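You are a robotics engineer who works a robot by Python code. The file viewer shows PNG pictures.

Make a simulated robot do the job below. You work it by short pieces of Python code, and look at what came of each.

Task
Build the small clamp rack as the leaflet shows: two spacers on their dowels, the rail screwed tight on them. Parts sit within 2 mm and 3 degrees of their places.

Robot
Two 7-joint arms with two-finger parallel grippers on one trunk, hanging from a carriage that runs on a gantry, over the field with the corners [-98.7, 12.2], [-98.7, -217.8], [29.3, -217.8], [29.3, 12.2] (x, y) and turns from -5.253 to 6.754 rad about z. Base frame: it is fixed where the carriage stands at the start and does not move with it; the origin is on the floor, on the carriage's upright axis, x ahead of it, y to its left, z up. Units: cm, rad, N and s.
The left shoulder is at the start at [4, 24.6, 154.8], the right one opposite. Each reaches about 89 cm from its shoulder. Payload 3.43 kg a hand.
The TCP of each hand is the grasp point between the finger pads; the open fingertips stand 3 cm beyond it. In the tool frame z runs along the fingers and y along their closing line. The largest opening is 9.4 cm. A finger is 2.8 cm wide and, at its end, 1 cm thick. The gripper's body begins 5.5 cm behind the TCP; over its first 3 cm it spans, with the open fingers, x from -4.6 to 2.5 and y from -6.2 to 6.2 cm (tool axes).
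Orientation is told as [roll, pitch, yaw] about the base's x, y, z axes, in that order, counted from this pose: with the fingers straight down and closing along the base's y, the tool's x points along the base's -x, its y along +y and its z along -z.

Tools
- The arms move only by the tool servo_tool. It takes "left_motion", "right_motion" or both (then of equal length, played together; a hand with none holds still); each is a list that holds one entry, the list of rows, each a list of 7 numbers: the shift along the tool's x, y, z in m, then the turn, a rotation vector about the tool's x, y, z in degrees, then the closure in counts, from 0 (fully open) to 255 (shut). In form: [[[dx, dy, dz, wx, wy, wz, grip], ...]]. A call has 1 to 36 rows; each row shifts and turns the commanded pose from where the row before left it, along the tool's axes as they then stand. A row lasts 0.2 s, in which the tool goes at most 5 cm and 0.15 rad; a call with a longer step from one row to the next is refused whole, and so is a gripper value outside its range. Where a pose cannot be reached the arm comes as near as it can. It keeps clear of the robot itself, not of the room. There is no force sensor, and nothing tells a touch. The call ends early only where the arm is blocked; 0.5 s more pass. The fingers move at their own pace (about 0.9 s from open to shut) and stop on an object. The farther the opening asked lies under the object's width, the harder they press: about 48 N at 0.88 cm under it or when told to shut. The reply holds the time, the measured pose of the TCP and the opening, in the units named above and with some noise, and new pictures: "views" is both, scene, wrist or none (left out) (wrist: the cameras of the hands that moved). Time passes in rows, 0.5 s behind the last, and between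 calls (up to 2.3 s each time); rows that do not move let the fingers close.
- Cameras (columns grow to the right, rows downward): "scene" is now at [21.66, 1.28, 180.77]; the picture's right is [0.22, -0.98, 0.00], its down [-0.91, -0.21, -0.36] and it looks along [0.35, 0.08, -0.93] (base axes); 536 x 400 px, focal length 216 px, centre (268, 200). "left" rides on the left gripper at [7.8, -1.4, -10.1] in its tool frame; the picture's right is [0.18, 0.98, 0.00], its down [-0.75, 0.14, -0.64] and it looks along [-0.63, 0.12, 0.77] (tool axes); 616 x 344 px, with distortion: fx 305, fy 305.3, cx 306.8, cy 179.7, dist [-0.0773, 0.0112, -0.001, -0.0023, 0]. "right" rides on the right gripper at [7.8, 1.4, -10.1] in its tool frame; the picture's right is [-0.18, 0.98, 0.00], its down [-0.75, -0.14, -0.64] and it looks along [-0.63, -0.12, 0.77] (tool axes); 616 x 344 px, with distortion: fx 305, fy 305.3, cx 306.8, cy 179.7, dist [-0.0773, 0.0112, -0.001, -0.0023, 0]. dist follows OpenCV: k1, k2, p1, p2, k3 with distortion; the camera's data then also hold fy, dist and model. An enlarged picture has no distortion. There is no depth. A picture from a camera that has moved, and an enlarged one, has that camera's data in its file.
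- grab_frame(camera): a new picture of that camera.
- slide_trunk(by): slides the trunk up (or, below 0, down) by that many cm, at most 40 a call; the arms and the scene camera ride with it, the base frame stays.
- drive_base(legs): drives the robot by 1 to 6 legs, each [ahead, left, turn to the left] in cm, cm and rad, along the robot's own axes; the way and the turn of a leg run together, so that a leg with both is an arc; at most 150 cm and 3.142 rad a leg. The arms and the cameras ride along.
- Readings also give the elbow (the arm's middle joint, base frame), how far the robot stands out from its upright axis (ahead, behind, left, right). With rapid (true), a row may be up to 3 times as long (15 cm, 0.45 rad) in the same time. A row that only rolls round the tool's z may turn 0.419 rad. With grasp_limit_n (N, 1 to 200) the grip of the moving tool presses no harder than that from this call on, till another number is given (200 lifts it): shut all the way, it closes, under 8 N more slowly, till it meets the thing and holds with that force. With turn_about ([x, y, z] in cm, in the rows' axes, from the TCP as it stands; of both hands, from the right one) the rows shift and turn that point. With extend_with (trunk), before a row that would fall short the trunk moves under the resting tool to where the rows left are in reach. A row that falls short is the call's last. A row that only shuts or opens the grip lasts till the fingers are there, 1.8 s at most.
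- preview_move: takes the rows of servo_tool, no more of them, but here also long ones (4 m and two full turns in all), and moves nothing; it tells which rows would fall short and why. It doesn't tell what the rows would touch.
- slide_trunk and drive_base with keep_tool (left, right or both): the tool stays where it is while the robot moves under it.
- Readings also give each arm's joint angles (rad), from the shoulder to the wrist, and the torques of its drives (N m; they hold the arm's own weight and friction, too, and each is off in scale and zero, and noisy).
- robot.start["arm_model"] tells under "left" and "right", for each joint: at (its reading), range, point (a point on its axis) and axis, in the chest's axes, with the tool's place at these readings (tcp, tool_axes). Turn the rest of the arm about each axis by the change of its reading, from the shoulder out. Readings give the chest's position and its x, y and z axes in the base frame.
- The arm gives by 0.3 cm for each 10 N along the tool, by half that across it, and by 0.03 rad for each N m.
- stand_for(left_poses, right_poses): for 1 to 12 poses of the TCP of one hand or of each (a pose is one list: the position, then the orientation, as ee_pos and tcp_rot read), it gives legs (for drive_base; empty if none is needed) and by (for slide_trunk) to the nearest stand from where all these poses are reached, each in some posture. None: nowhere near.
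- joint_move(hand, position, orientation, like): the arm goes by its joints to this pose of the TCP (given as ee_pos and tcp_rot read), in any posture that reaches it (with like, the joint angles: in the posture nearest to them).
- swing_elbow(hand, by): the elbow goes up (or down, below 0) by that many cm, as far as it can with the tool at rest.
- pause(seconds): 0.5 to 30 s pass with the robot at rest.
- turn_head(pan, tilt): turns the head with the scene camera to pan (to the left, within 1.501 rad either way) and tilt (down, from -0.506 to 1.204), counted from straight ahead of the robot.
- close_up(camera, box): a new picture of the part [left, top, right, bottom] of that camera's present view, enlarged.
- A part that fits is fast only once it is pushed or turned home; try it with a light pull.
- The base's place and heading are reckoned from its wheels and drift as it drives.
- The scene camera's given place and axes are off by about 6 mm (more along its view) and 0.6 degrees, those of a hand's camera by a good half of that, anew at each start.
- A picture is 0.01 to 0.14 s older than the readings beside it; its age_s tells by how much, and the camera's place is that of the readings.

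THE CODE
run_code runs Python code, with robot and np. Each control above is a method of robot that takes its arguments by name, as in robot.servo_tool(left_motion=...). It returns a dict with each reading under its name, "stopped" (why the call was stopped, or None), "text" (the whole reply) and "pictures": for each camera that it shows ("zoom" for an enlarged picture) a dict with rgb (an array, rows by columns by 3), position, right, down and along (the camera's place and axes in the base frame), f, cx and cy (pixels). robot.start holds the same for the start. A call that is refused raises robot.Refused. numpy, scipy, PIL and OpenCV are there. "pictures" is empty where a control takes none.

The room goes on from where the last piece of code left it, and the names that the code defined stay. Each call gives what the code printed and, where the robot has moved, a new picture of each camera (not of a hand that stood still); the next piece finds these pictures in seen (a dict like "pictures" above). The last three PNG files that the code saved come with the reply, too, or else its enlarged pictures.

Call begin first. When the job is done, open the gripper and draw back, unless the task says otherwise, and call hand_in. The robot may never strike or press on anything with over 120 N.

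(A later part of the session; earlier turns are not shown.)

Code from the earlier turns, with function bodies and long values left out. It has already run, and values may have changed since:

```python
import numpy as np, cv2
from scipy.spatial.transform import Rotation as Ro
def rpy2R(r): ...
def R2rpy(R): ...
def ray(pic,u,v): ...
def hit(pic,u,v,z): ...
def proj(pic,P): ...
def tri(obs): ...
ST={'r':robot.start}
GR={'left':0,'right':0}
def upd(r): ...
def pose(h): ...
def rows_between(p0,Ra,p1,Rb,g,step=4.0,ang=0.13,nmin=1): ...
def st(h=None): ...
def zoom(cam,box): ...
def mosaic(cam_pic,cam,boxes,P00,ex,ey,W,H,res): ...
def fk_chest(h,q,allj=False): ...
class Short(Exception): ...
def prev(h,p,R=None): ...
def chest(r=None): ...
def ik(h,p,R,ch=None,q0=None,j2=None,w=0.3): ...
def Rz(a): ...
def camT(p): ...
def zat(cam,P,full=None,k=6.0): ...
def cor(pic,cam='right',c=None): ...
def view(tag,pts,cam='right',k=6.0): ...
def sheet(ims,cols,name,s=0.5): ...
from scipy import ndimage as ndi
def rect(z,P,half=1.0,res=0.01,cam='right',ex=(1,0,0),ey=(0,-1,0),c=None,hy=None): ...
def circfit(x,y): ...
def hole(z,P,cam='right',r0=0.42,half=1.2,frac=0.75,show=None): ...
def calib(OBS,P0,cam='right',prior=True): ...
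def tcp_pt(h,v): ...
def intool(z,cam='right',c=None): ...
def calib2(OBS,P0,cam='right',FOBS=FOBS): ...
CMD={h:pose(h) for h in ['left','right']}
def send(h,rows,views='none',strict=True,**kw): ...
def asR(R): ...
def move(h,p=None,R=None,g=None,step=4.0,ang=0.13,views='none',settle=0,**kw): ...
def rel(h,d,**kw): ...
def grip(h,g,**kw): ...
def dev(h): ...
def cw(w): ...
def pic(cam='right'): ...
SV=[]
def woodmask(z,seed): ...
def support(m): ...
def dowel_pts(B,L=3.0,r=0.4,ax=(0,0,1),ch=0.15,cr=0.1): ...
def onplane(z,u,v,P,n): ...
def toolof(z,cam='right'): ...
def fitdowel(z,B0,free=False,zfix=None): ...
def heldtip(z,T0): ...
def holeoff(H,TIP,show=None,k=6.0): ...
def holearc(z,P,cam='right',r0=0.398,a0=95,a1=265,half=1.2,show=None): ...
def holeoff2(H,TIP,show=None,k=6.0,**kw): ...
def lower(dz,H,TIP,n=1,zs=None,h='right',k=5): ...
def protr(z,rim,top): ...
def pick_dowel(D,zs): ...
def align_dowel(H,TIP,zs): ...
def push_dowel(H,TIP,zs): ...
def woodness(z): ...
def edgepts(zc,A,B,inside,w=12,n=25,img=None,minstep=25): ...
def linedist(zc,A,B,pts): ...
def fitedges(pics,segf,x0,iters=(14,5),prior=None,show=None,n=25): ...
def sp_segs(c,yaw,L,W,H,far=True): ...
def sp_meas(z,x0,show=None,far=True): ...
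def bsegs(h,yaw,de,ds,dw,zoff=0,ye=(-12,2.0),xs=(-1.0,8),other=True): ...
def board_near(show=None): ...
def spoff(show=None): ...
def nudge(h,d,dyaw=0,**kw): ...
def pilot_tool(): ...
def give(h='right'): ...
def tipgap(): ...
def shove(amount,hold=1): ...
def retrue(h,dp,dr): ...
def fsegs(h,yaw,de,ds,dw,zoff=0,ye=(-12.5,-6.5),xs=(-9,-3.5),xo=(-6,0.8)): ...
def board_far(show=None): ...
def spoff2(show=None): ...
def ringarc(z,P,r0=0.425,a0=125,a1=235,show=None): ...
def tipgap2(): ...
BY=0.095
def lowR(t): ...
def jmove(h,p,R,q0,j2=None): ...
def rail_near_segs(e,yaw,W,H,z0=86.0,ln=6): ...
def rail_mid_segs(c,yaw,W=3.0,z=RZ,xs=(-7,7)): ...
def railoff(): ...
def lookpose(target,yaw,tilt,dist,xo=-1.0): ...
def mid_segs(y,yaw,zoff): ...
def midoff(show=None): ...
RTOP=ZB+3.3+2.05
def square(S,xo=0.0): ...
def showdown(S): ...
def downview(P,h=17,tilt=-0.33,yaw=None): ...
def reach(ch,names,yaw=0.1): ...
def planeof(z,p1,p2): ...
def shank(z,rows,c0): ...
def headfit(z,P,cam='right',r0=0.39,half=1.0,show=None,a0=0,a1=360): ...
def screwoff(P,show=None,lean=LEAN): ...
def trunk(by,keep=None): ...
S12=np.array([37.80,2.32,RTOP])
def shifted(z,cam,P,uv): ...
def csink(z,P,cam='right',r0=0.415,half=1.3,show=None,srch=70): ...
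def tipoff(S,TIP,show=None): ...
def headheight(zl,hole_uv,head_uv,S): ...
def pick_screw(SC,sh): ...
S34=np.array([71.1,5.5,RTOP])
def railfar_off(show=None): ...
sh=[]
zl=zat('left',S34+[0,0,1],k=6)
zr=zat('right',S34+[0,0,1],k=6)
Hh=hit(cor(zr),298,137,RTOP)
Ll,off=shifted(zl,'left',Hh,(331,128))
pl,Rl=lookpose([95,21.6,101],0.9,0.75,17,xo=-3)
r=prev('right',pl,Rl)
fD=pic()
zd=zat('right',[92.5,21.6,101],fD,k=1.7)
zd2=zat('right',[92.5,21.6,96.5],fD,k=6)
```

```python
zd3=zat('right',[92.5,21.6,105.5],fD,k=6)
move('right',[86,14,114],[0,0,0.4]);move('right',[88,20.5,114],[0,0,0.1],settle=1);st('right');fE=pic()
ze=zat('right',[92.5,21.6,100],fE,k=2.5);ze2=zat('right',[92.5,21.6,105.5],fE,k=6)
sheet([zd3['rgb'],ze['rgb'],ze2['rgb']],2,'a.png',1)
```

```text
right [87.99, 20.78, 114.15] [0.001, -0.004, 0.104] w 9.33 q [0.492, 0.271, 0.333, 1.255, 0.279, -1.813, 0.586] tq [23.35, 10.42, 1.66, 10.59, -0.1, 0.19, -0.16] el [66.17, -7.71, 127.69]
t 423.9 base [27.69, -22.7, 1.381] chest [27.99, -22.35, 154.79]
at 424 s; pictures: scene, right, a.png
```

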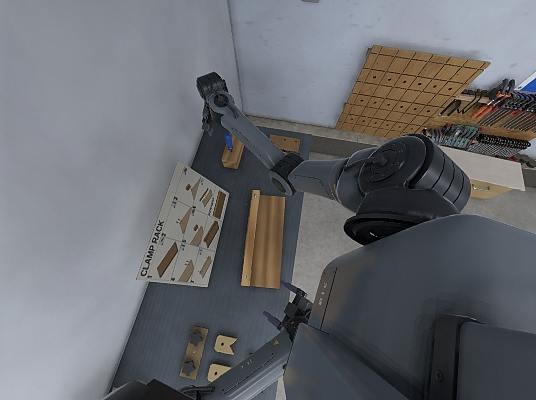

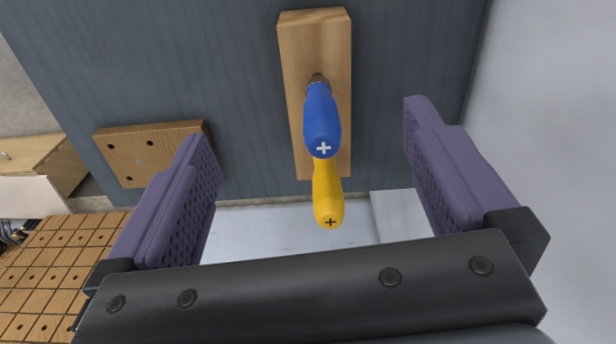

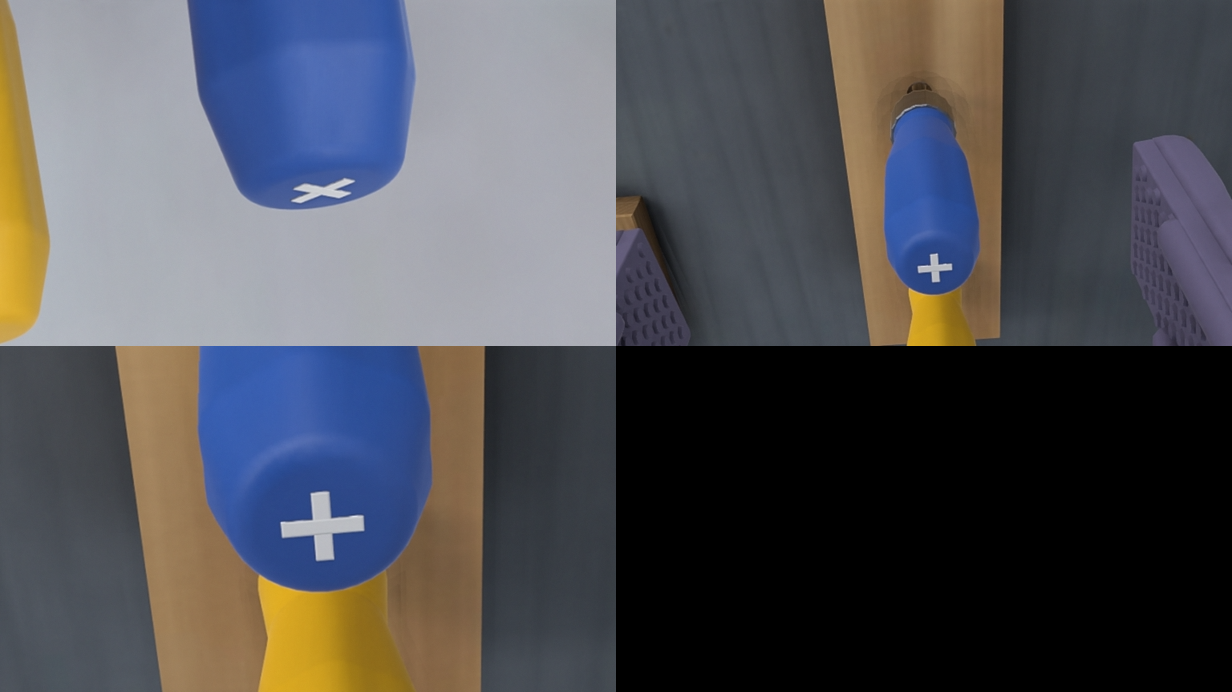

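```python
BT,e=tri([(cor(zd3),324,191),(cor(ze2),322.5,180)]);print('top',BT,e)
print('yellow top',tri([(cor(fD),282,146),(cor(fE),330,222)]))
print('blue hole',hit(cor(ze),303,92,93.45),hit(cor(SV[1]),0,0,0) if False else '')
v=cor(zd)['position']-BT;v[2]=0;v/=np.linalg.norm(v);ex=np.cross([0,0,1],v)
im=rect(zd,[BT[0],BT[1],100.5],2.5,0.02,ex=ex,ey=(0,0,-1),hy=7.5)
for k in range(93,109): 
    y=int((108-k)/0.02);cv2.line(im,(0,y),(15,y),(255,0,0),1);cv2.putText(im,str(k),(17,y+4),0,0.4,(255,0,0))
cv2.line(im,(125,0),(125,750),(0,255,0),1)
b=(im[...,2].astype(int)-im[...,0])>50
for k in np.arange(96,107,0.75):
    r_=np.where(b[int((108-k)/0.02)])[0]
    if len(r_): print(k,'dia %.2f centre %.2f'%((r_[-1]-r_[0])*0.02,((r_[-1]+r_[0])/2-125)*0.02))
sheet([im,cv2.resize(rect(ze2,BT-[0,0,1.6],2,0.01),None,fx=1.5,fy=1.5)],2,'a.png',1)
```

```text
top [ 92.417  21.798 105.745] [0.024390057394374897, 0.0243900573943529]
yellow top (array([100.486,  21.992, 105.624]), [0.04241950222097788, 0.04241950222097222])
blue hole [91.953 21.757 93.45 ] 
96.0 dia 0.54 centre -0.03
96.75 dia 2.22 centre -0.11
97.5 dia 2.18 centre -0.09
98.25 dia 2.40 centre -0.06
99.0 dia 2.62 centre -0.05
99.75 dia 2.82 centre -0.01
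100.5 dia 2.90 centre -0.03
101.25 dia 2.90 centre -0.01
102.0 dia 2.92 centre -0.02
102.75 dia 2.92 centre 0.00
103.5 dia 2.96 centre 0.00
104.25 dia 2.88 centre -0.02
105.0 dia 2.50 centre -0.01
105.75 dia 1.52 centre -0.02
at 424 s; pictures: a.png
```

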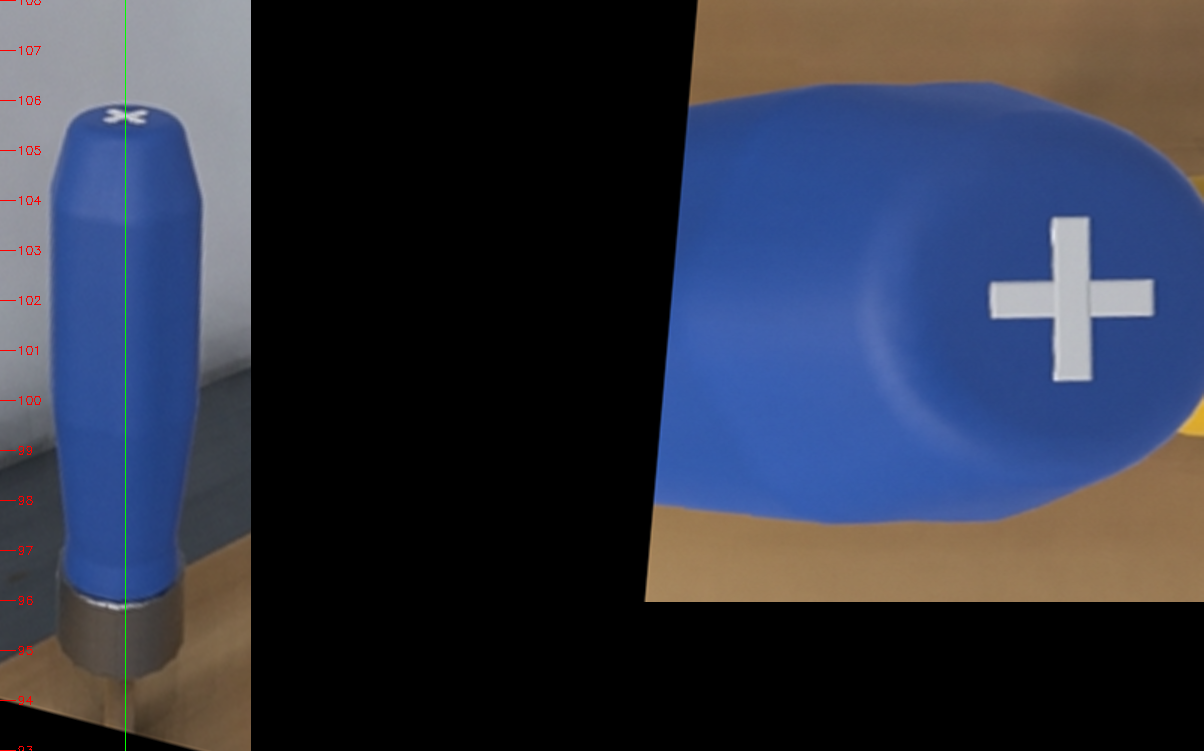

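```python
def blue_axis_plane(z,top,zs,cam='right'):
    zc=cor(z,cam);v=zc['position']-top;v[2]=0;v/=np.linalg.norm(v);ex=np.cross([0,0,1],v)
    im=rect(z,[top[0],top[1],100.5],2.5,0.01,cam,ex=ex,ey=(0,0,-1),hy=7.5);b=(im[...,2].astype(int)-im[...,0])>50;out=[]
    for k in zs:
        r_=np.where(b[int((108-k)/0.01)])[0]
        if len(r_)>100: out.append((k,((r_[-1]+r_[0])/2-250)*0.01))
    out=np.array(out);pf=np.polyfit(out[:,0]-top[2],out[:,1],1);return ex,pf
ex1,pf1=blue_axis_plane(zd,BT,np.arange(97,105,0.25));ex2,pf2=blue_axis_plane(ze,BT,np.arange(97,105,0.25));print(ex1,pf1,ex2,pf2)
lean=np.linalg.solve(np.array([ex1[:2],ex2[:2]]),[pf1[0],pf2[0]]);print('lean',lean,'at TCP',BT[:2]-lean*4.75,'at tip',BT[:2]-lean*18.3)
def crossfit(z,P,cam='right',half=1.2):
    im=rect(z,P,half,0.01,cam);m=(im.min(2)>0.62*im[...,2])&(im[...,2]>80)&(im[...,2].astype(int)>=im[...,0]-5);lab,k=ndi.label(m);n=im.shape[0]//2
    i=min(range(1,k+1),key=lambda i:np.hypot(*(np.array(ndi.center_of_mass(lab==i))-n))+(1e3 if not 2500<(lab==i).sum()<7000 else 0));cy,cx=ndi.center_of_mass(lab==i)
    return np.array(P)+[(cx-n)*0.01,-(cy-n)*0.01,0],(lab==i).sum()
print(crossfit(ze2,BT))
move('right',[BT[0],BT[1],112],[0,0,0.0],g=cw(5.5),settle=1)
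def topoff():
    z=zat('right',BT,k=5);Q,a=crossfit(z,BT);p,R=toolof(z);print('top',Q,a,'tool',R.T@(Q-p),'rpy',R2rpy(R));return Q-p,z
d,z=topoff();st('right')
```

```text
[ 0.799 -0.601  0.   ] [0.012 0.026] [ 0.024 -1.     0.   ] [-0.002  0.021]
lean [0.016 0.002] at TCP [92.34  21.788] at tip [92.118 21.758]
(array([ 92.446,  21.786, 105.745]), np.int64(4235))
top [ 92.232  21.783 105.745] 4102 tool [-0.017 -0.117  6.275] rpy [-0.001 -0.003  0.005]
right [92.08, 21.76, 112.24] [-0.002, -0.002, 0.007] w 5.45 q [0.611, 0.318, 0.368, 0.998, 0.281, -1.681, 0.616] tq [24.86, 10.66, 0.58, 10.58, 0.06, 0.29, -0.06] el [68.23, -4.96, 130.08]
t 424.8 base [27.68, -22.7, 1.381] chest [27.98, -22.35, 154.79]
at 425 s; pictures: scene, right, 1182_zoom.png
```

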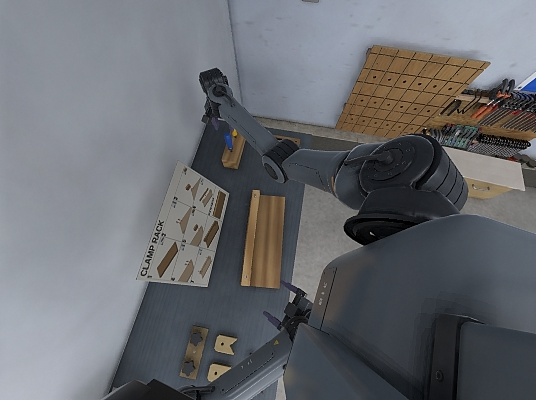

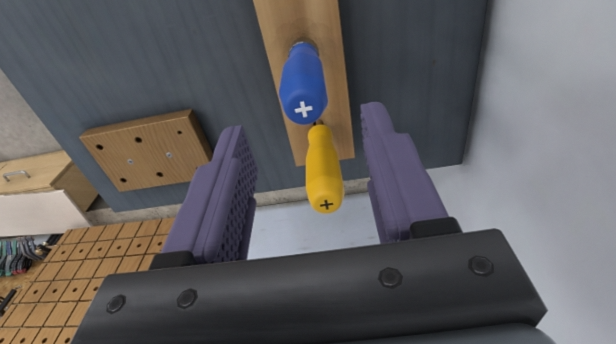

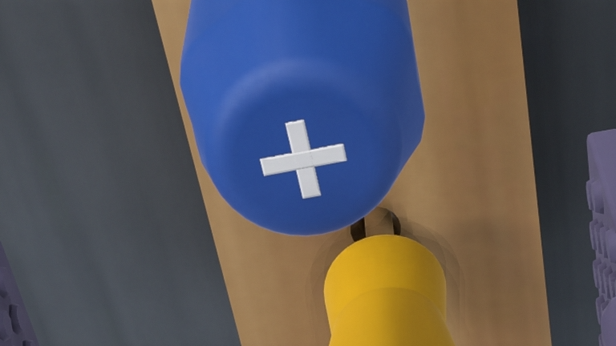

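```python
Rd=rpy2R([-0.002,0.016,0.0]);p,R=toolof(z)
def toward(Rdes,R): return Ro.from_matrix(Rdes@R.T).as_rotvec()
def tmove(h,dt,dr=(0,0,0),**kw):
    p,R=CMD[h];return move(h,p+R@np.array(dt,float),Ro.from_rotvec(dr).as_matrix()@R,**kw)
def topt():
    z=zat('right',BT,k=4);Q,a=crossfit(z,BT);p,R=toolof(z);T=R.T@(Q-p);print('top',Q,a,'tool',T,'rpy',R2rpy(R),ST['r']['right_tcp_rot']);return T,R,z
tmove('right',[0,-0.08,1.0],toward(Rd,R),settle=1);T,R,z=topt();zs=[z]
for tz in (2.5,0.3,-1.3):
    assert np.hypot(*T[:2])<0.5
    tmove('right',[0.6*T[0],0.6*T[1],T[2]-tz],0.4*toward(Rd,R),settle=1,step=2);T,R,z=topt();zs.append(z)
sheet([z['rgb'] for z in zs],2,'a.png',1)
```

```text
top [ 92.305  21.869 105.745] 4252 tool [-0.181 -0.126  5.317] rpy [ 0.004  0.015 -0.004] [0.005, 0.018, -0.004]
top [ 92.307  21.818 105.745] 4256 tool [-0.071  0.11   2.642] rpy [-0.003  0.016 -0.004] [-0.002, 0.018, -0.003]
top [ 92.339  21.641 105.745] 4200 tool [-0.192  0.111  0.244] rpy [-0.003  0.017 -0.003] [-0.002, 0.018, -0.002]
top [ 92.314  21.741 105.745] 4202 tool [ 0.069 -0.026 -1.343] rpy [-0.003  0.016 -0.005] [-0.002, 0.018, -0.003]
at 428 s; pictures: scene, right, a.png
```

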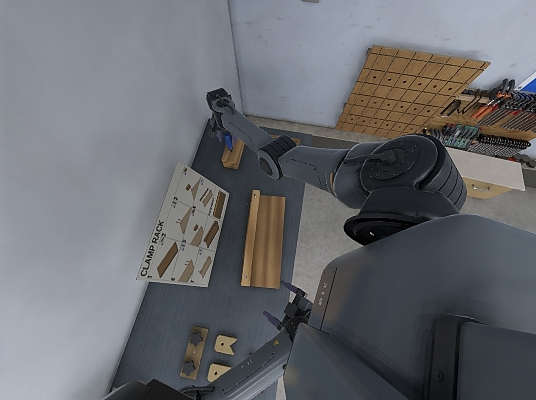

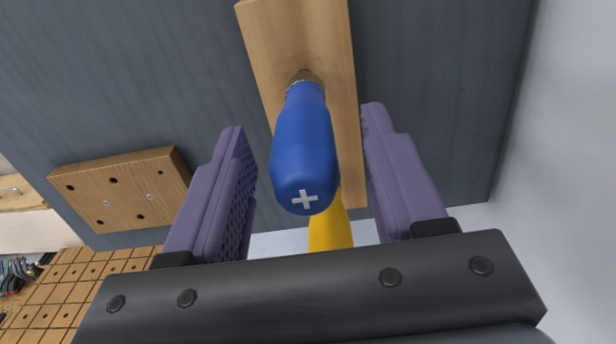

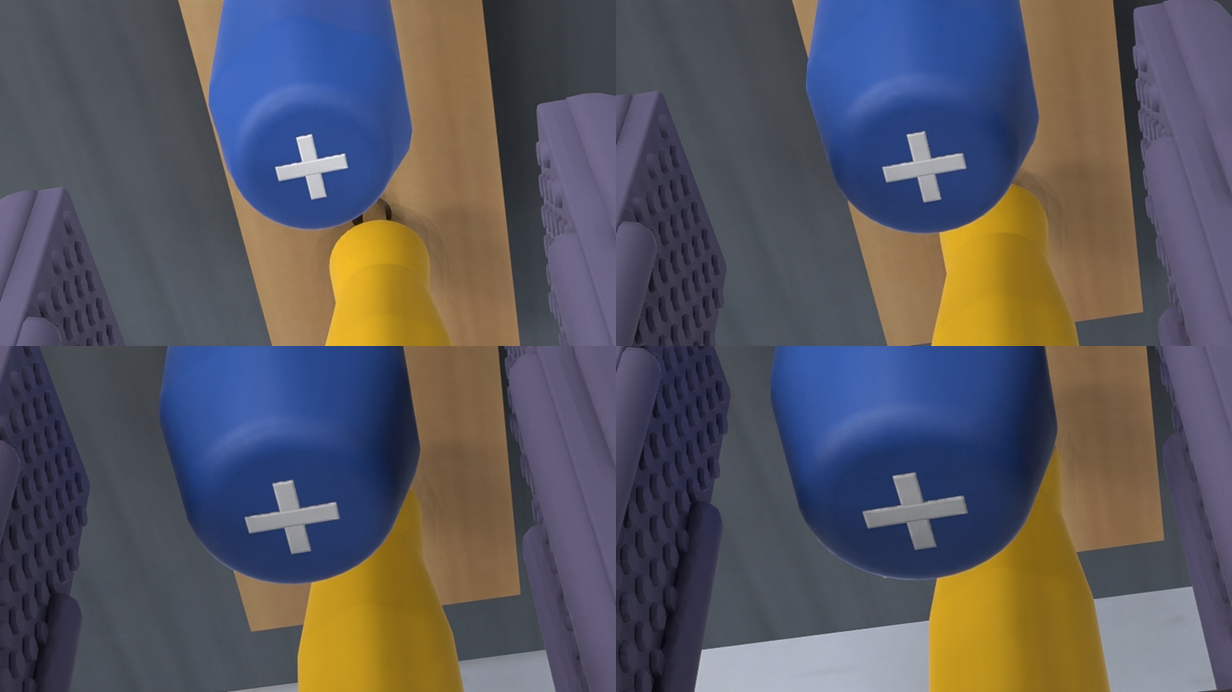

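```python
COL=np.array([92.31-0.016*10.5,21.75,95.2])
def colpos(show):
    z=zat('right',COL,k=6);im=rect(z,COL,2.0,0.01);show.append(im);p,R=toolof(z);print('tool axis at collar height',p+R[:,2]*(p[2]-95.2));return z
sh=[];colpos(sh)
tmove('right',[0.03,0,3.4],settle=1,step=1.5);colpos(sh);st('right')
for im in sh:
    cv2.circle(im,(200,200),127,(0,255,0),1)
sheet(sh,2,'a.png',1)
```

```text
tool axis at collar height [92.213 21.734 95.201]
tool axis at collar height [92.105 21.793 95.201]
right [92.17, 21.73, 101.04] [-0.004, 0.018, -0.003] w 5.45 q [0.733, 0.337, 0.445, 0.494, 0.202, -1.293, 0.644] tq [26.47, 11.23, 0.82, 9.99, -0.05, 0.29, -0.14] el [69.44, -2.5, 133.4]
t 428.8 base [27.69, -22.7, 1.381] chest [27.98, -22.35, 154.79]
at 429 s; pictures: scene, right, a.png
```

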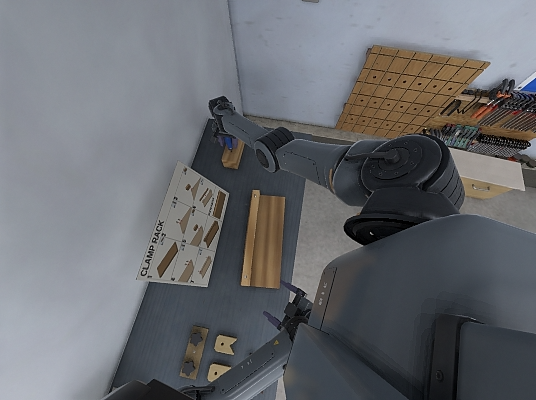

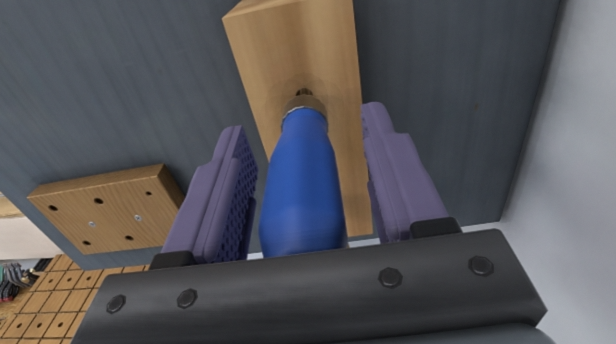

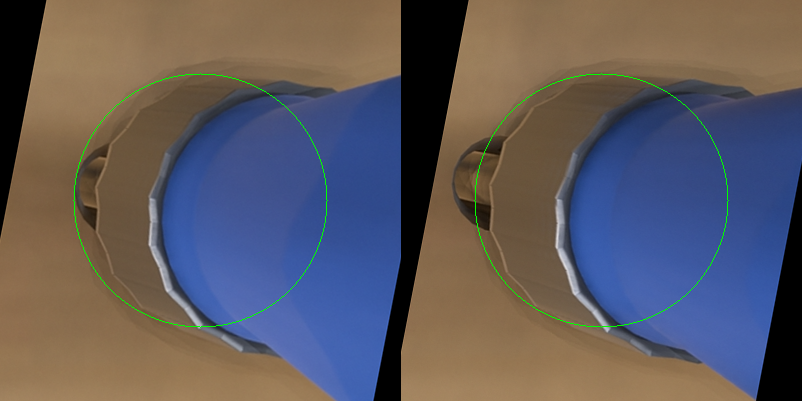

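```python
DRV_PICK=(CMD['right'][0].copy(),CMD['right'][1].copy(),pose('right'))
grip('right',255,grasp_limit_n=12);print(ST['r']['right_grip_width']);r=grip('right',255,grasp_limit_n=200);print(r['right_grip_width']);st('right')
sh=[zat('right',[92.1,21.75,94],k=5)['rgb']]
for dz in (3,3,3):
    tmove('right',[0,0,-dz],step=1.5);print(dev('right'));sh.append(zat('right',[92.1,21.75,94],k=5)['rgb'])
sheet(sh,2,'a.png',1);st('right')
```

```text
2.73
2.7
right [92.19, 21.75, 101.06] [-0.004, 0.018, -0.003] w 2.7 q [0.733, 0.337, 0.443, 0.494, 0.202, -1.293, 0.644] tq [26.91, 10.18, 0.85, 10.57, -0.11, 0.03, 0.02] el [69.44, -2.5, 133.4]
t 431.8 base [27.69, -22.7, 1.381] chest [27.99, -22.35, 154.79]
(array([-0.225, -0.009,  0.117]), array([-0.002, -0.001, -0.002]))
(array([-0.242,  0.094,  0.147]), array([-0.002, -0.001, -0.002]))
(array([-0.229,  0.087,  0.118]), array([-0.002, -0.001, -0.001]))
right [92.4, 21.86, 110.01] [-0.004, 0.018, -0.002] w 2.69 q [0.634, 0.314, 0.394, 0.909, 0.291, -1.621, 0.593] tq [26.1, 11.4, 0.81, 11.15, 0.04, 0.17, 0.0] el [68.29, -4.32, 130.7]
t 434.2 base [27.69, -22.7, 1.381] chest [27.98, -22.35, 154.79]
at 434 s; pictures: scene, right, a.png
```

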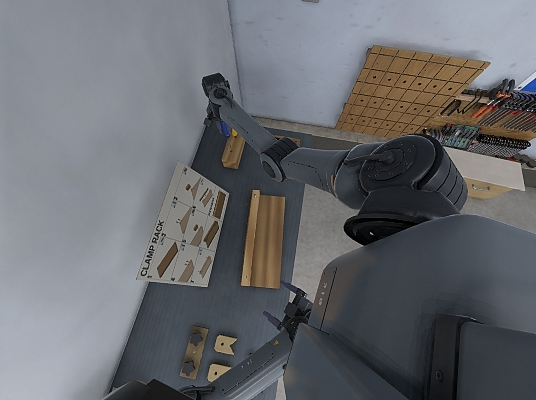

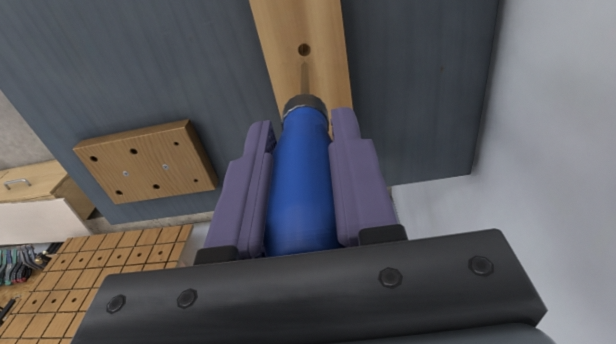

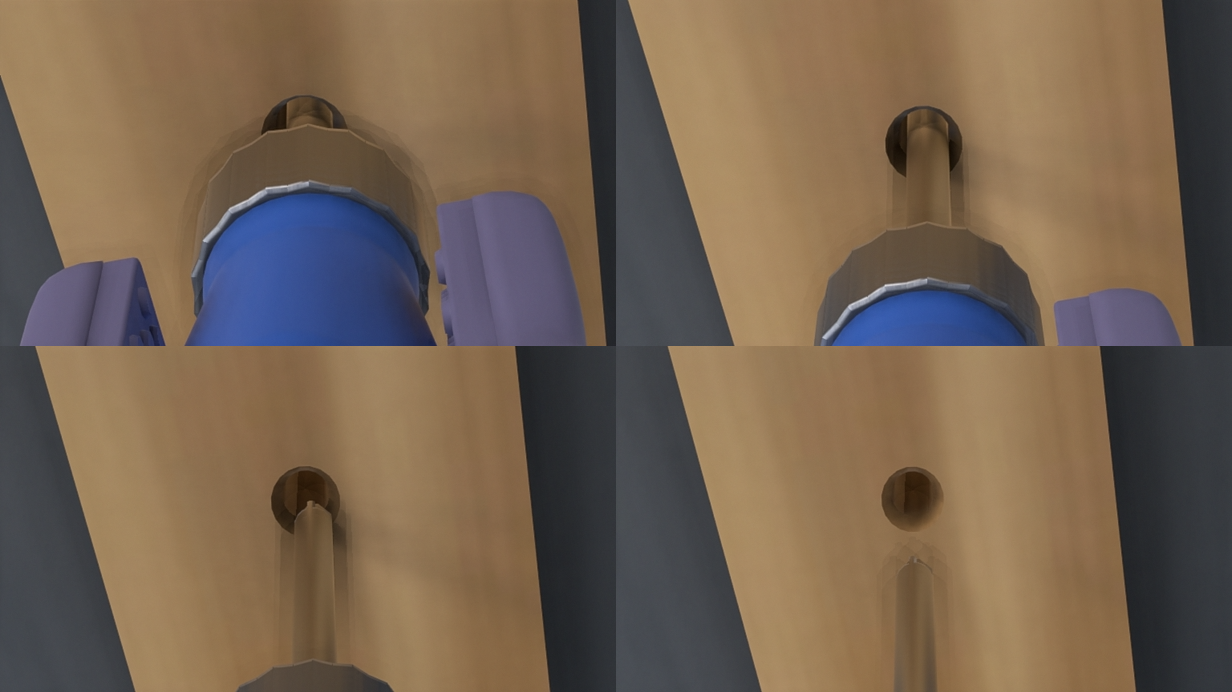

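```python
DHOLE=hit(cor(zat('right',[92.1,21.75,94],k=5)),296,153,93.45);print(DHOLE)
retrue('right',[-0.1,0.05,0.1],[-0.002,0,-0.002])
def safe(h,p,R,**kw):
    p0,Ra=CMD[h];rows=rows_between(p0,Ra,np.array(p,float),asR(R),GR[h])
    r=robot.preview_move(**{h+'_motion':[rows[:36]]})
    if 'every row' not in r['text']: print(r['text']);raise Short('preview')
    return move(h,p,R,**kw)
safe('right',[90,14,111],[0,0,-0.1],step=3);safe('right',[75,3,111],[0,0,-0.4],step=3);st('right')
safe('right',[55,0,111],[0,0,-0.3],step=3);st('right')
safe('right',[41,1.5,111],[0,0,0.1],step=3,settle=1);st('right')
zl=zat('left',tcp_pt('right',[0,0,13]),k=6);zr=zat('right',tcp_pt('right',[0,0,13]),k=6);sheet([zl['rgb'],zr['rgb']],2,'a.png',1)
```

```text
[91.862 21.58  93.45 ]
right [75.02, 2.95, 110.95] [0.004, 0.001, -0.393] w 2.69 q [-0.173, 0.145, 0.278, 2.016, 0.557, -1.934, 0.995] tq [9.4, 7.09, 1.77, 9.85, -0.18, 0.1, -0.09] el [57.82, -27.11, 121.2]
t 437.1 base [27.69, -22.69, 1.381] chest [27.99, -22.34, 154.76]
right [54.81, -0.17, 111.14] [0.002, -0.002, -0.296] w 2.69 q [-0.415, 0.297, -0.309, 2.32, 0.464, -1.857, 1.635] tq [3.15, 2.07, 2.13, 10.55, 0.07, -0.01, -0.21] el [59.71, -34.97, 123.63]
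t 438.9 base [27.69, -22.7, 1.381] chest [27.98, -22.34, 154.76]
right [41.06, 1.48, 110.81] [0.008, 0.0, 0.104] w 2.69 q [-0.194, 0.291, -0.74, 2.217, 0.237, -1.88, 1.836] tq [5.93, -2.0, 1.03, 10.78, -0.15, 0.18, -0.09] el [59.54, -28.3, 121.68]
t 440.5 base [27.69, -22.7, 1.381] chest [27.98, -22.35, 154.76]
at 441 s; pictures: scene, right, a.png
```

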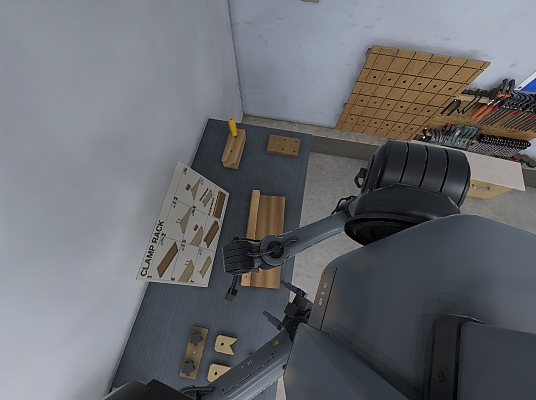

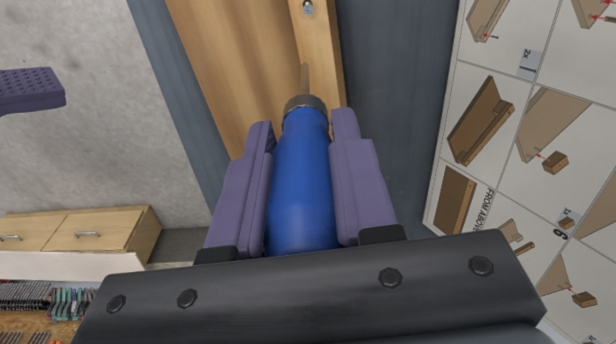

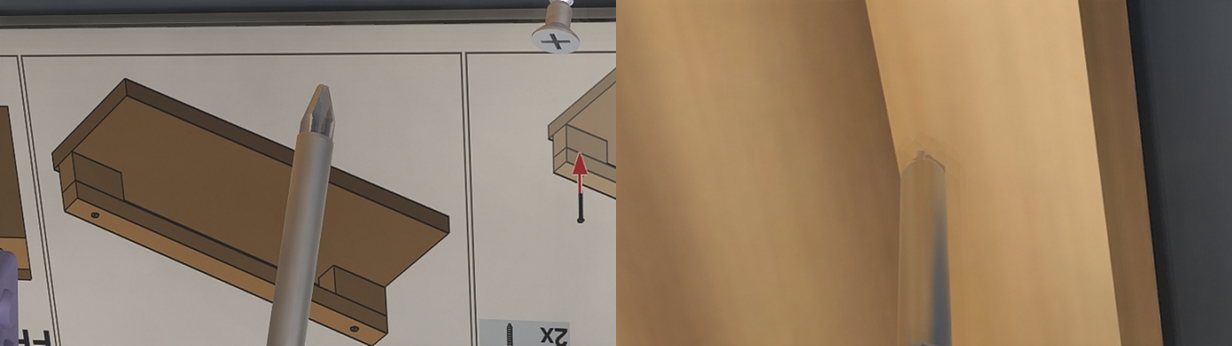

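```python
def roll(a,n=None,dz=0,settle=0,**kw):
    n=n or int(np.ceil(abs(a)/0.4));g=GR['right']
    return send('right',[[0,0,dz/100/n,0,0,float(np.degrees(a/n)),g]]*n+[[0,0,0,0,0,0,g]]*settle,**kw)
PT=tcp_pt('right',[0,0,13]);fl=pic('left');u,v=proj(cor(fl,'left'),PT);BOX=[round(u-51.3),round(v-28.7),round(u+51.3),round(v+28.7)]
sh=[];RO=[]
for a in (1.0,-0.6,-0.6,-0.6):
    roll(a,settle=1);z=zoom('left',BOX);sh.append(z['rgb']);RO.append((ST['r'],z));print(ST['r']['right_ee_pos'],ST['r']['right_tcp_rot'],ST['r']['right_joint angles'])
sheet(sh,2,'a.png',1)
g=GR['right'];print(robot.preview_move(right_motion=[[[0,0,0,0,0,-20,g]]*12])['text'])
print([l for l in ST['r']['text'].split('\n') if 'allow' in l])
```

```text
[40.89, 1.31, 110.76] [0.005, 0.003, -0.896] [-0.105, 0.361, -0.871, 2.211, 0.464, -1.894, 2.752]
[40.94, 1.35, 110.78] [0.007, 0.001, -0.293] [-0.159, 0.323, -0.794, 2.217, 0.34, -1.885, 2.19]
[41.13, 1.26, 110.74] [0.004, 0.002, 0.304] [-0.211, 0.279, -0.723, 2.222, 0.215, -1.878, 1.637]
[40.92, 1.1, 111.0] [0.006, -0.004, 0.904] [-0.251, 0.236, -0.658, 2.227, 0.08, -1.88, 1.094]
right hand would fall short: row 3, 4, 5, 6, 7, 8, 9, 10, 11, 12 (row 3: the arm would meet the robot's body; short by 0.0 cm and 0.157 rad; another posture of the arm reaches the last pose; with extend_with the robot looks for a place from which the rows are in reach)
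["right joints allow a turn about the tool's z of: [2.094, -0.873]"]
at 444 s; pictures: scene, right, a.png
```

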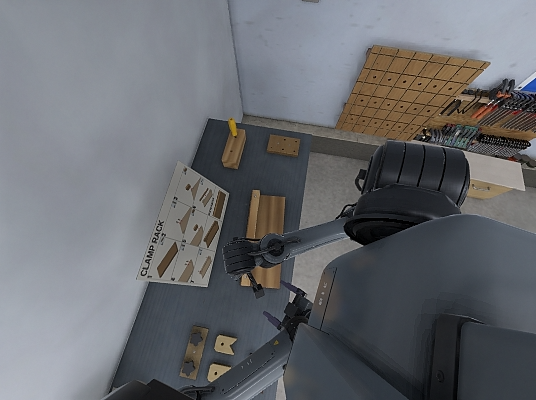

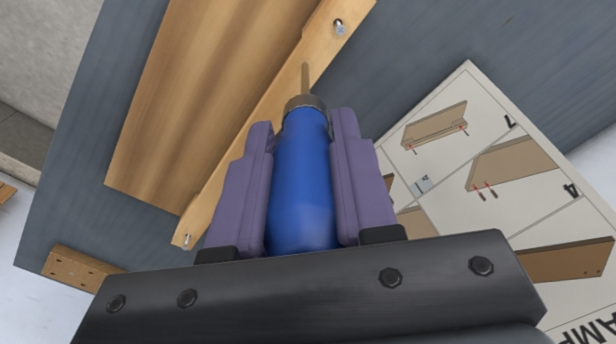

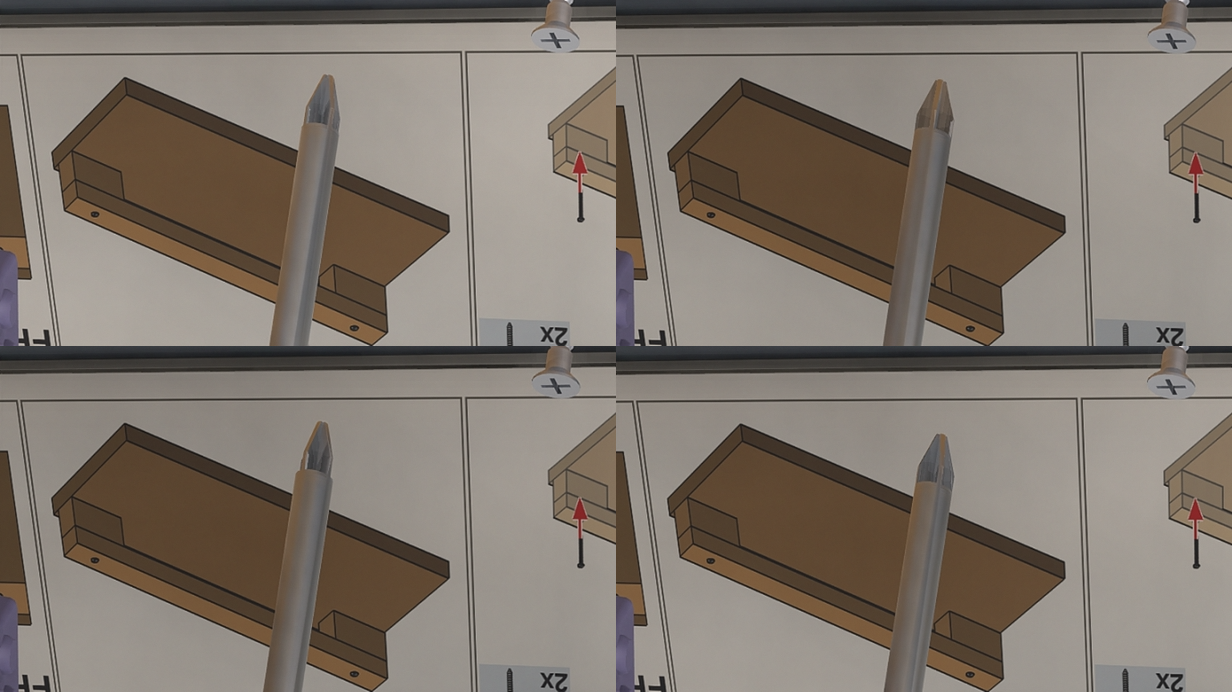

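```python
roll(-0.0+0.8)
retrue('right',[0,-0.1,-0.15],[0.005,0,0.004])
S12=np.array([37.7,2.17,RTOP]);HD=S12+[0,0,2.25]
move('right',HD+[0,0,13.6+1.6],[0,0,0.05],step=1.5,settle=1);st('right')
zl=zat('left',HD+[0,0,0.3],k=6);zr=zat('right',HD,k=6);sh=[];print(headfit(zr,HD,show=sh));sheet([zl['rgb'],zr['rgb']]+sh,2,'a.png',1)
```

```text
right [37.67, 1.99, 110.77] [0.003, 0.002, 0.053] w 2.69 q [-0.126, 0.251, -0.831, 2.161, 0.236, -1.895, 1.962] tq [6.34, -2.56, 1.95, 11.33, 0.04, 0.17, -0.07] el [58.67, -26.4, 121.48]
t 446.0 base [27.69, -22.7, 1.381] chest [27.98, -22.35, 154.74]
(array([37.515,  2.072, 95.41 ]), np.float64(0.38741539074623554), np.float64(0.0012493617584406636), 64)
at 446 s; pictures: scene, right, a.png
```

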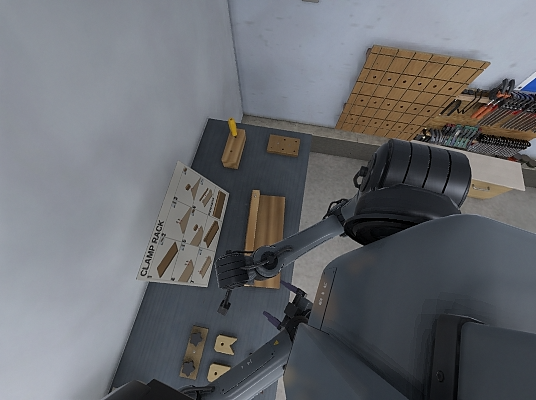

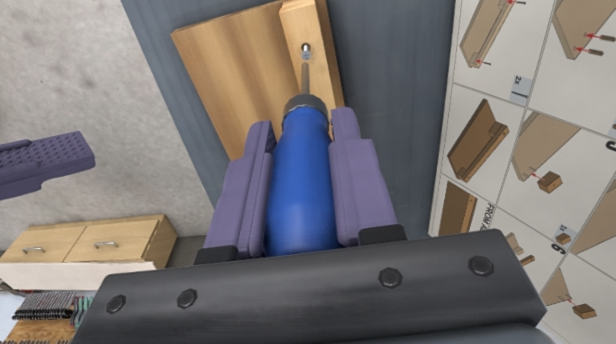

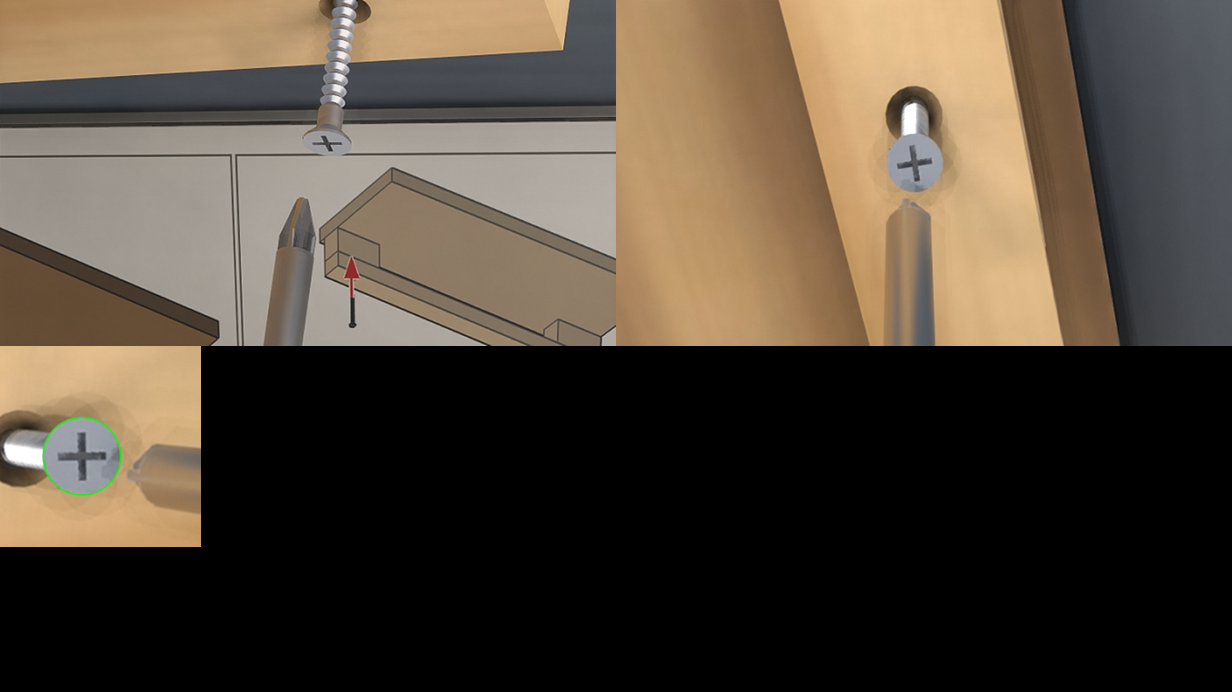

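```python
Rr=cor(zr);Hh=hit(Rr,298,115,RTOP);Ll,off=shifted(zl,'left',Hh,(345,9))
hd,e=tri([(Rr,299,163),(Ll,327,143)]);print('head',hd,e,hd-Hh)
tp,e=tri([(Rr,292,204),(Ll,303,199)]);p,R=toolof(zr);DTIP=R.T@(tp-p);print('tip',tp,e,DTIP,tp-hd)
HD=hd.copy()
def recess_angle(z,Q):
    im=rect(z,Q,0.3,0.005).mean(2);n=im.shape[0]//2;yy,xx=np.mgrid[-n:n+1,-n:n+1];rr=np.hypot(xx,yy)*0.005;m=(rr>0.09)&(rr<0.21)&(xx<10)
    w=np.clip(np.percentile(im[m],70)-im[m],0,None);a=np.arctan2(-yy[m],xx[m]);return np.angle((w*np.exp(4j*a)).sum())/4
def drvoff(HD,show=None):
    z=zat('right',HD,k=6);Q,r,e,n=headfit(z,HD,show=show);p,R=toolof(z);d=Q-(p+R@DTIP)
    print('head',Q,'r %.3f e %.3f'%(r,e),n,'off',d,'recess %.3f'%recess_angle(z,Q),'yaw %.3f'%R2rpy(R)[2],'cam-cmd',p-CMD['right'][0]);return d,z
d,z=drvoff(HD)
move('right',CMD['right'][0]+[0.75*d[0],0.75*d[1],d[2]+0.55],[0,0,0.0],settle=1);d,z=drvoff(HD)
for i in range(6):
    if np.hypot(*d[:2])<0.06: break
    rel('right',[0.55*d[0],0.55*d[1],-0.03],settle=1);d,z=drvoff(HD)
zl=zat('left',HD+[0,0,-0.3],k=6);sheet([zl['rgb'],z['rgb']],2,'a.png',1)
```

```text
head [37.528  2.081 95.381] [0.0016077157893724008, 0.00160771578938246] [-0.009  0.01   2.221]
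tip [37.744  1.954 96.369] [0.009796288520962516, 0.009796288520995313] [-0.061 -0.039 14.393] [ 0.216 -0.127  0.988]
head [37.522  2.07  95.381] r 0.388 e 0.002 64 off [-0.222  0.116 -0.988] recess 0.023 yaw 0.054 cam-cmd [ 0.013 -0.174  0.152]
head [37.604  2.19  95.381] r 0.387 e 0.002 59 off [-0.084  0.004 -0.487] recess 0.020 yaw 0.000 cam-cmd [ 0.107 -0.052  0.089]
head [37.624  2.148 95.381] r 0.386 e 0.002 48 off [ 0.024 -0.07  -0.416] recess 0.029 yaw 0.002 cam-cmd [ 0.083 -0.027  0.049]
head [37.612  2.161 95.381] r 0.386 e 0.002 48 off [ 0.019 -0.077 -0.383] recess 0.027 yaw 0.002 cam-cmd [0.067 0.026 0.046]
head [37.622  2.131 95.381] r 0.385 e 0.002 48 off [-0.024  0.039 -0.253] recess 0.015 yaw 0.001 cam-cmd [ 0.095 -0.062 -0.055]
at 448 s; pictures: scene, right, a.png
```

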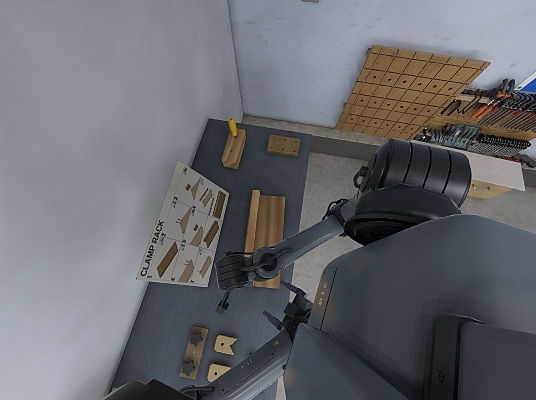

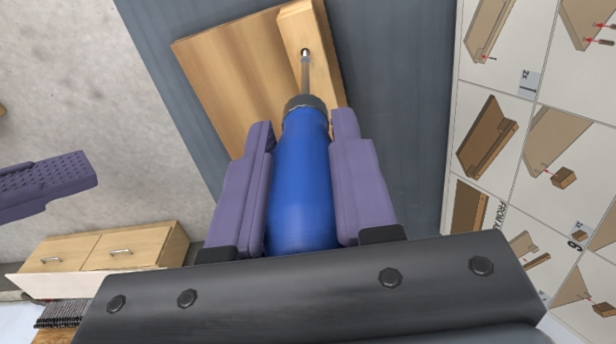

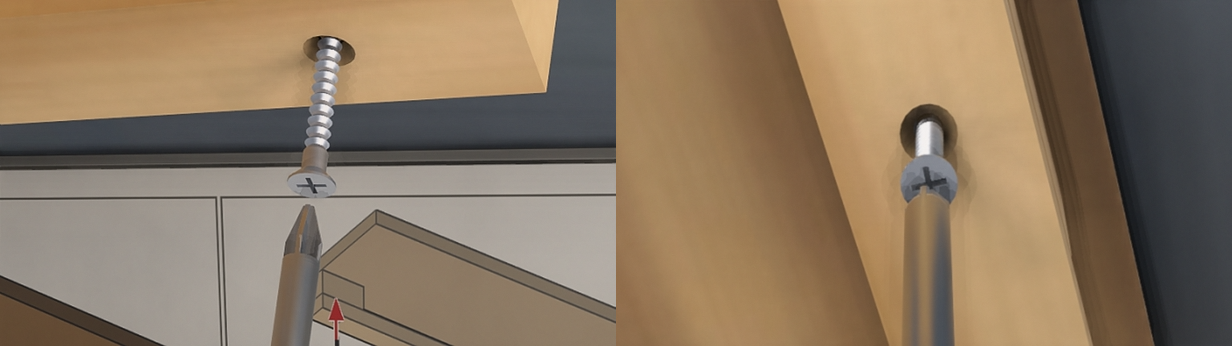

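```python
fl=pic('left');u,v=proj(cor(fl,'left'),S12+[0,0,1.6]);BOX=[round(u-51.3),round(v-28.7),round(u+51.3),round(v+28.7)]
def lv(): return zoom('left',BOX)
def crop(z,x0=200,x1=420): return z['rgb'][::-1,::-1][:,616-x1:616-x0]
def stat():
    p,R=toolof(pic());r=ST['r'];print('tipz %.2f'%((p+R@DTIP)[2]-RTOP),'dev',*dev('right'),'tq',r['right_joint torques'],'q7',r['right_joint angles'][6],'w',r['right_grip_width'])
sh=[]
for dz in (0.25,0.2,0.2,0.25):
    rel('right',[0,0,-dz],step=0.15);stat();sh.append(crop(lv()))
sheet(sh,4,'a.png',1.5)
```

```text
tipz 2.33 dev [ 0.059 -0.208  0.088] [-0.     0.002  0.002] tq [6.07, -3.5, 1.42, 11.36, 0.11, 0.36, -0.09] q7 2.009 w 2.69
tipz 2.09 dev [-0.011 -0.128 -0.012] [0.002 0.004 0.002] tq [6.78, -3.24, 1.71, 11.06, -0.02, 0.0, -0.09] q7 2.002 w 2.69
tipz 1.96 dev [-0.051 -0.268 -0.012] [0.002 0.002 0.002] tq [6.28, -3.47, 1.54, 10.56, -0.09, 0.16, -0.08] q7 2.005 w 2.69
tipz 2.00 dev [-0.041 -0.028  0.298] [0.002 0.004 0.002] tq [4.35, -2.79, 1.3, 7.58, 0.11, 0.26, -0.25] q7 2.004 w 2.69
at 451 s; pictures: scene, right, a.png
```

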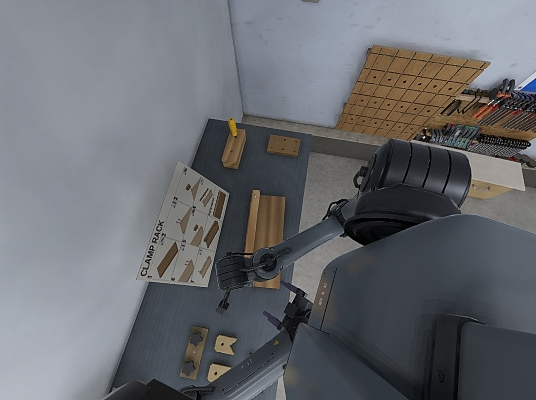

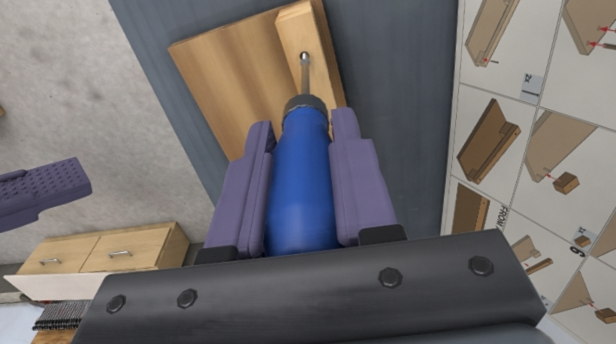

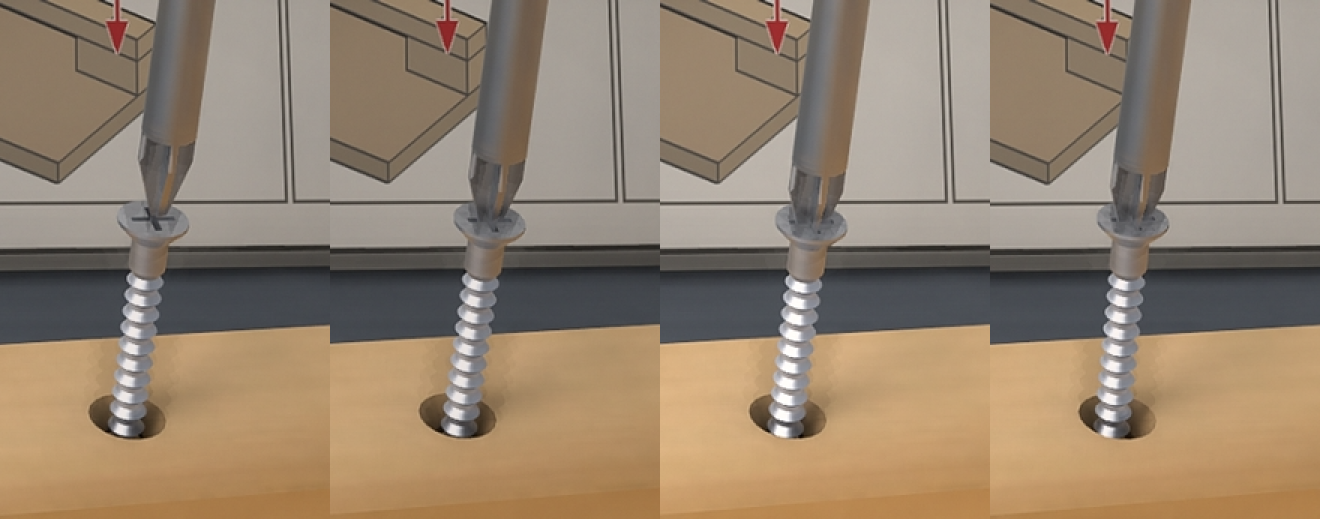

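```python
sh=[];rel('right',[0,0,-0.2],step=0.15);stat();sh.append(crop(lv()))
roll(0.5,n=3);stat();sh.append(crop(lv()))
roll(0.5,n=3,dz=0.03);stat();sh.append(crop(lv()))
roll(-0.5,n=3);stat();sh.append(crop(lv()))
roll(-0.5,n=3);stat();sh.append(crop(lv()))
sheet(sh,5,'a.png',1.5)
```

```text
tipz 1.84 dev [-0.071  0.102  0.378] [0.002 0.005 0.001] tq [3.94, -0.37, 0.75, 5.25, -0.18, 0.25, -0.05] q7 1.997 w 2.69
tipz 1.89 dev [ 0.039 -0.048  0.488] [0.002 0.001 0.002] tq [4.82, -2.15, 0.82, 7.45, 0.17, 0.54, -0.14] q7 2.442 w 2.69
tipz 1.84 dev [-0.001 -0.008  0.518] [ 0.003 -0.004  0.001] tq [5.01, -1.18, 1.2, 6.77, 0.11, 0.35, -0.18] q7 2.894 w 2.69
tipz 1.93 dev [ 0.019 -0.048  0.508] [ 0.002 -0.001 -0.005] tq [4.48, -1.8, 0.61, 6.11, -0.18, 0.41, -0.11] q7 2.45 w 2.69
tipz 1.88 dev [-0.031  0.002  0.598] [-0.002 -0.002 -0.005] tq [4.65, -1.09, 1.51, 6.5, -0.11, 0.12, -0.22] q7 2.018 w 2.69
at 456 s; pictures: scene, a.png
```

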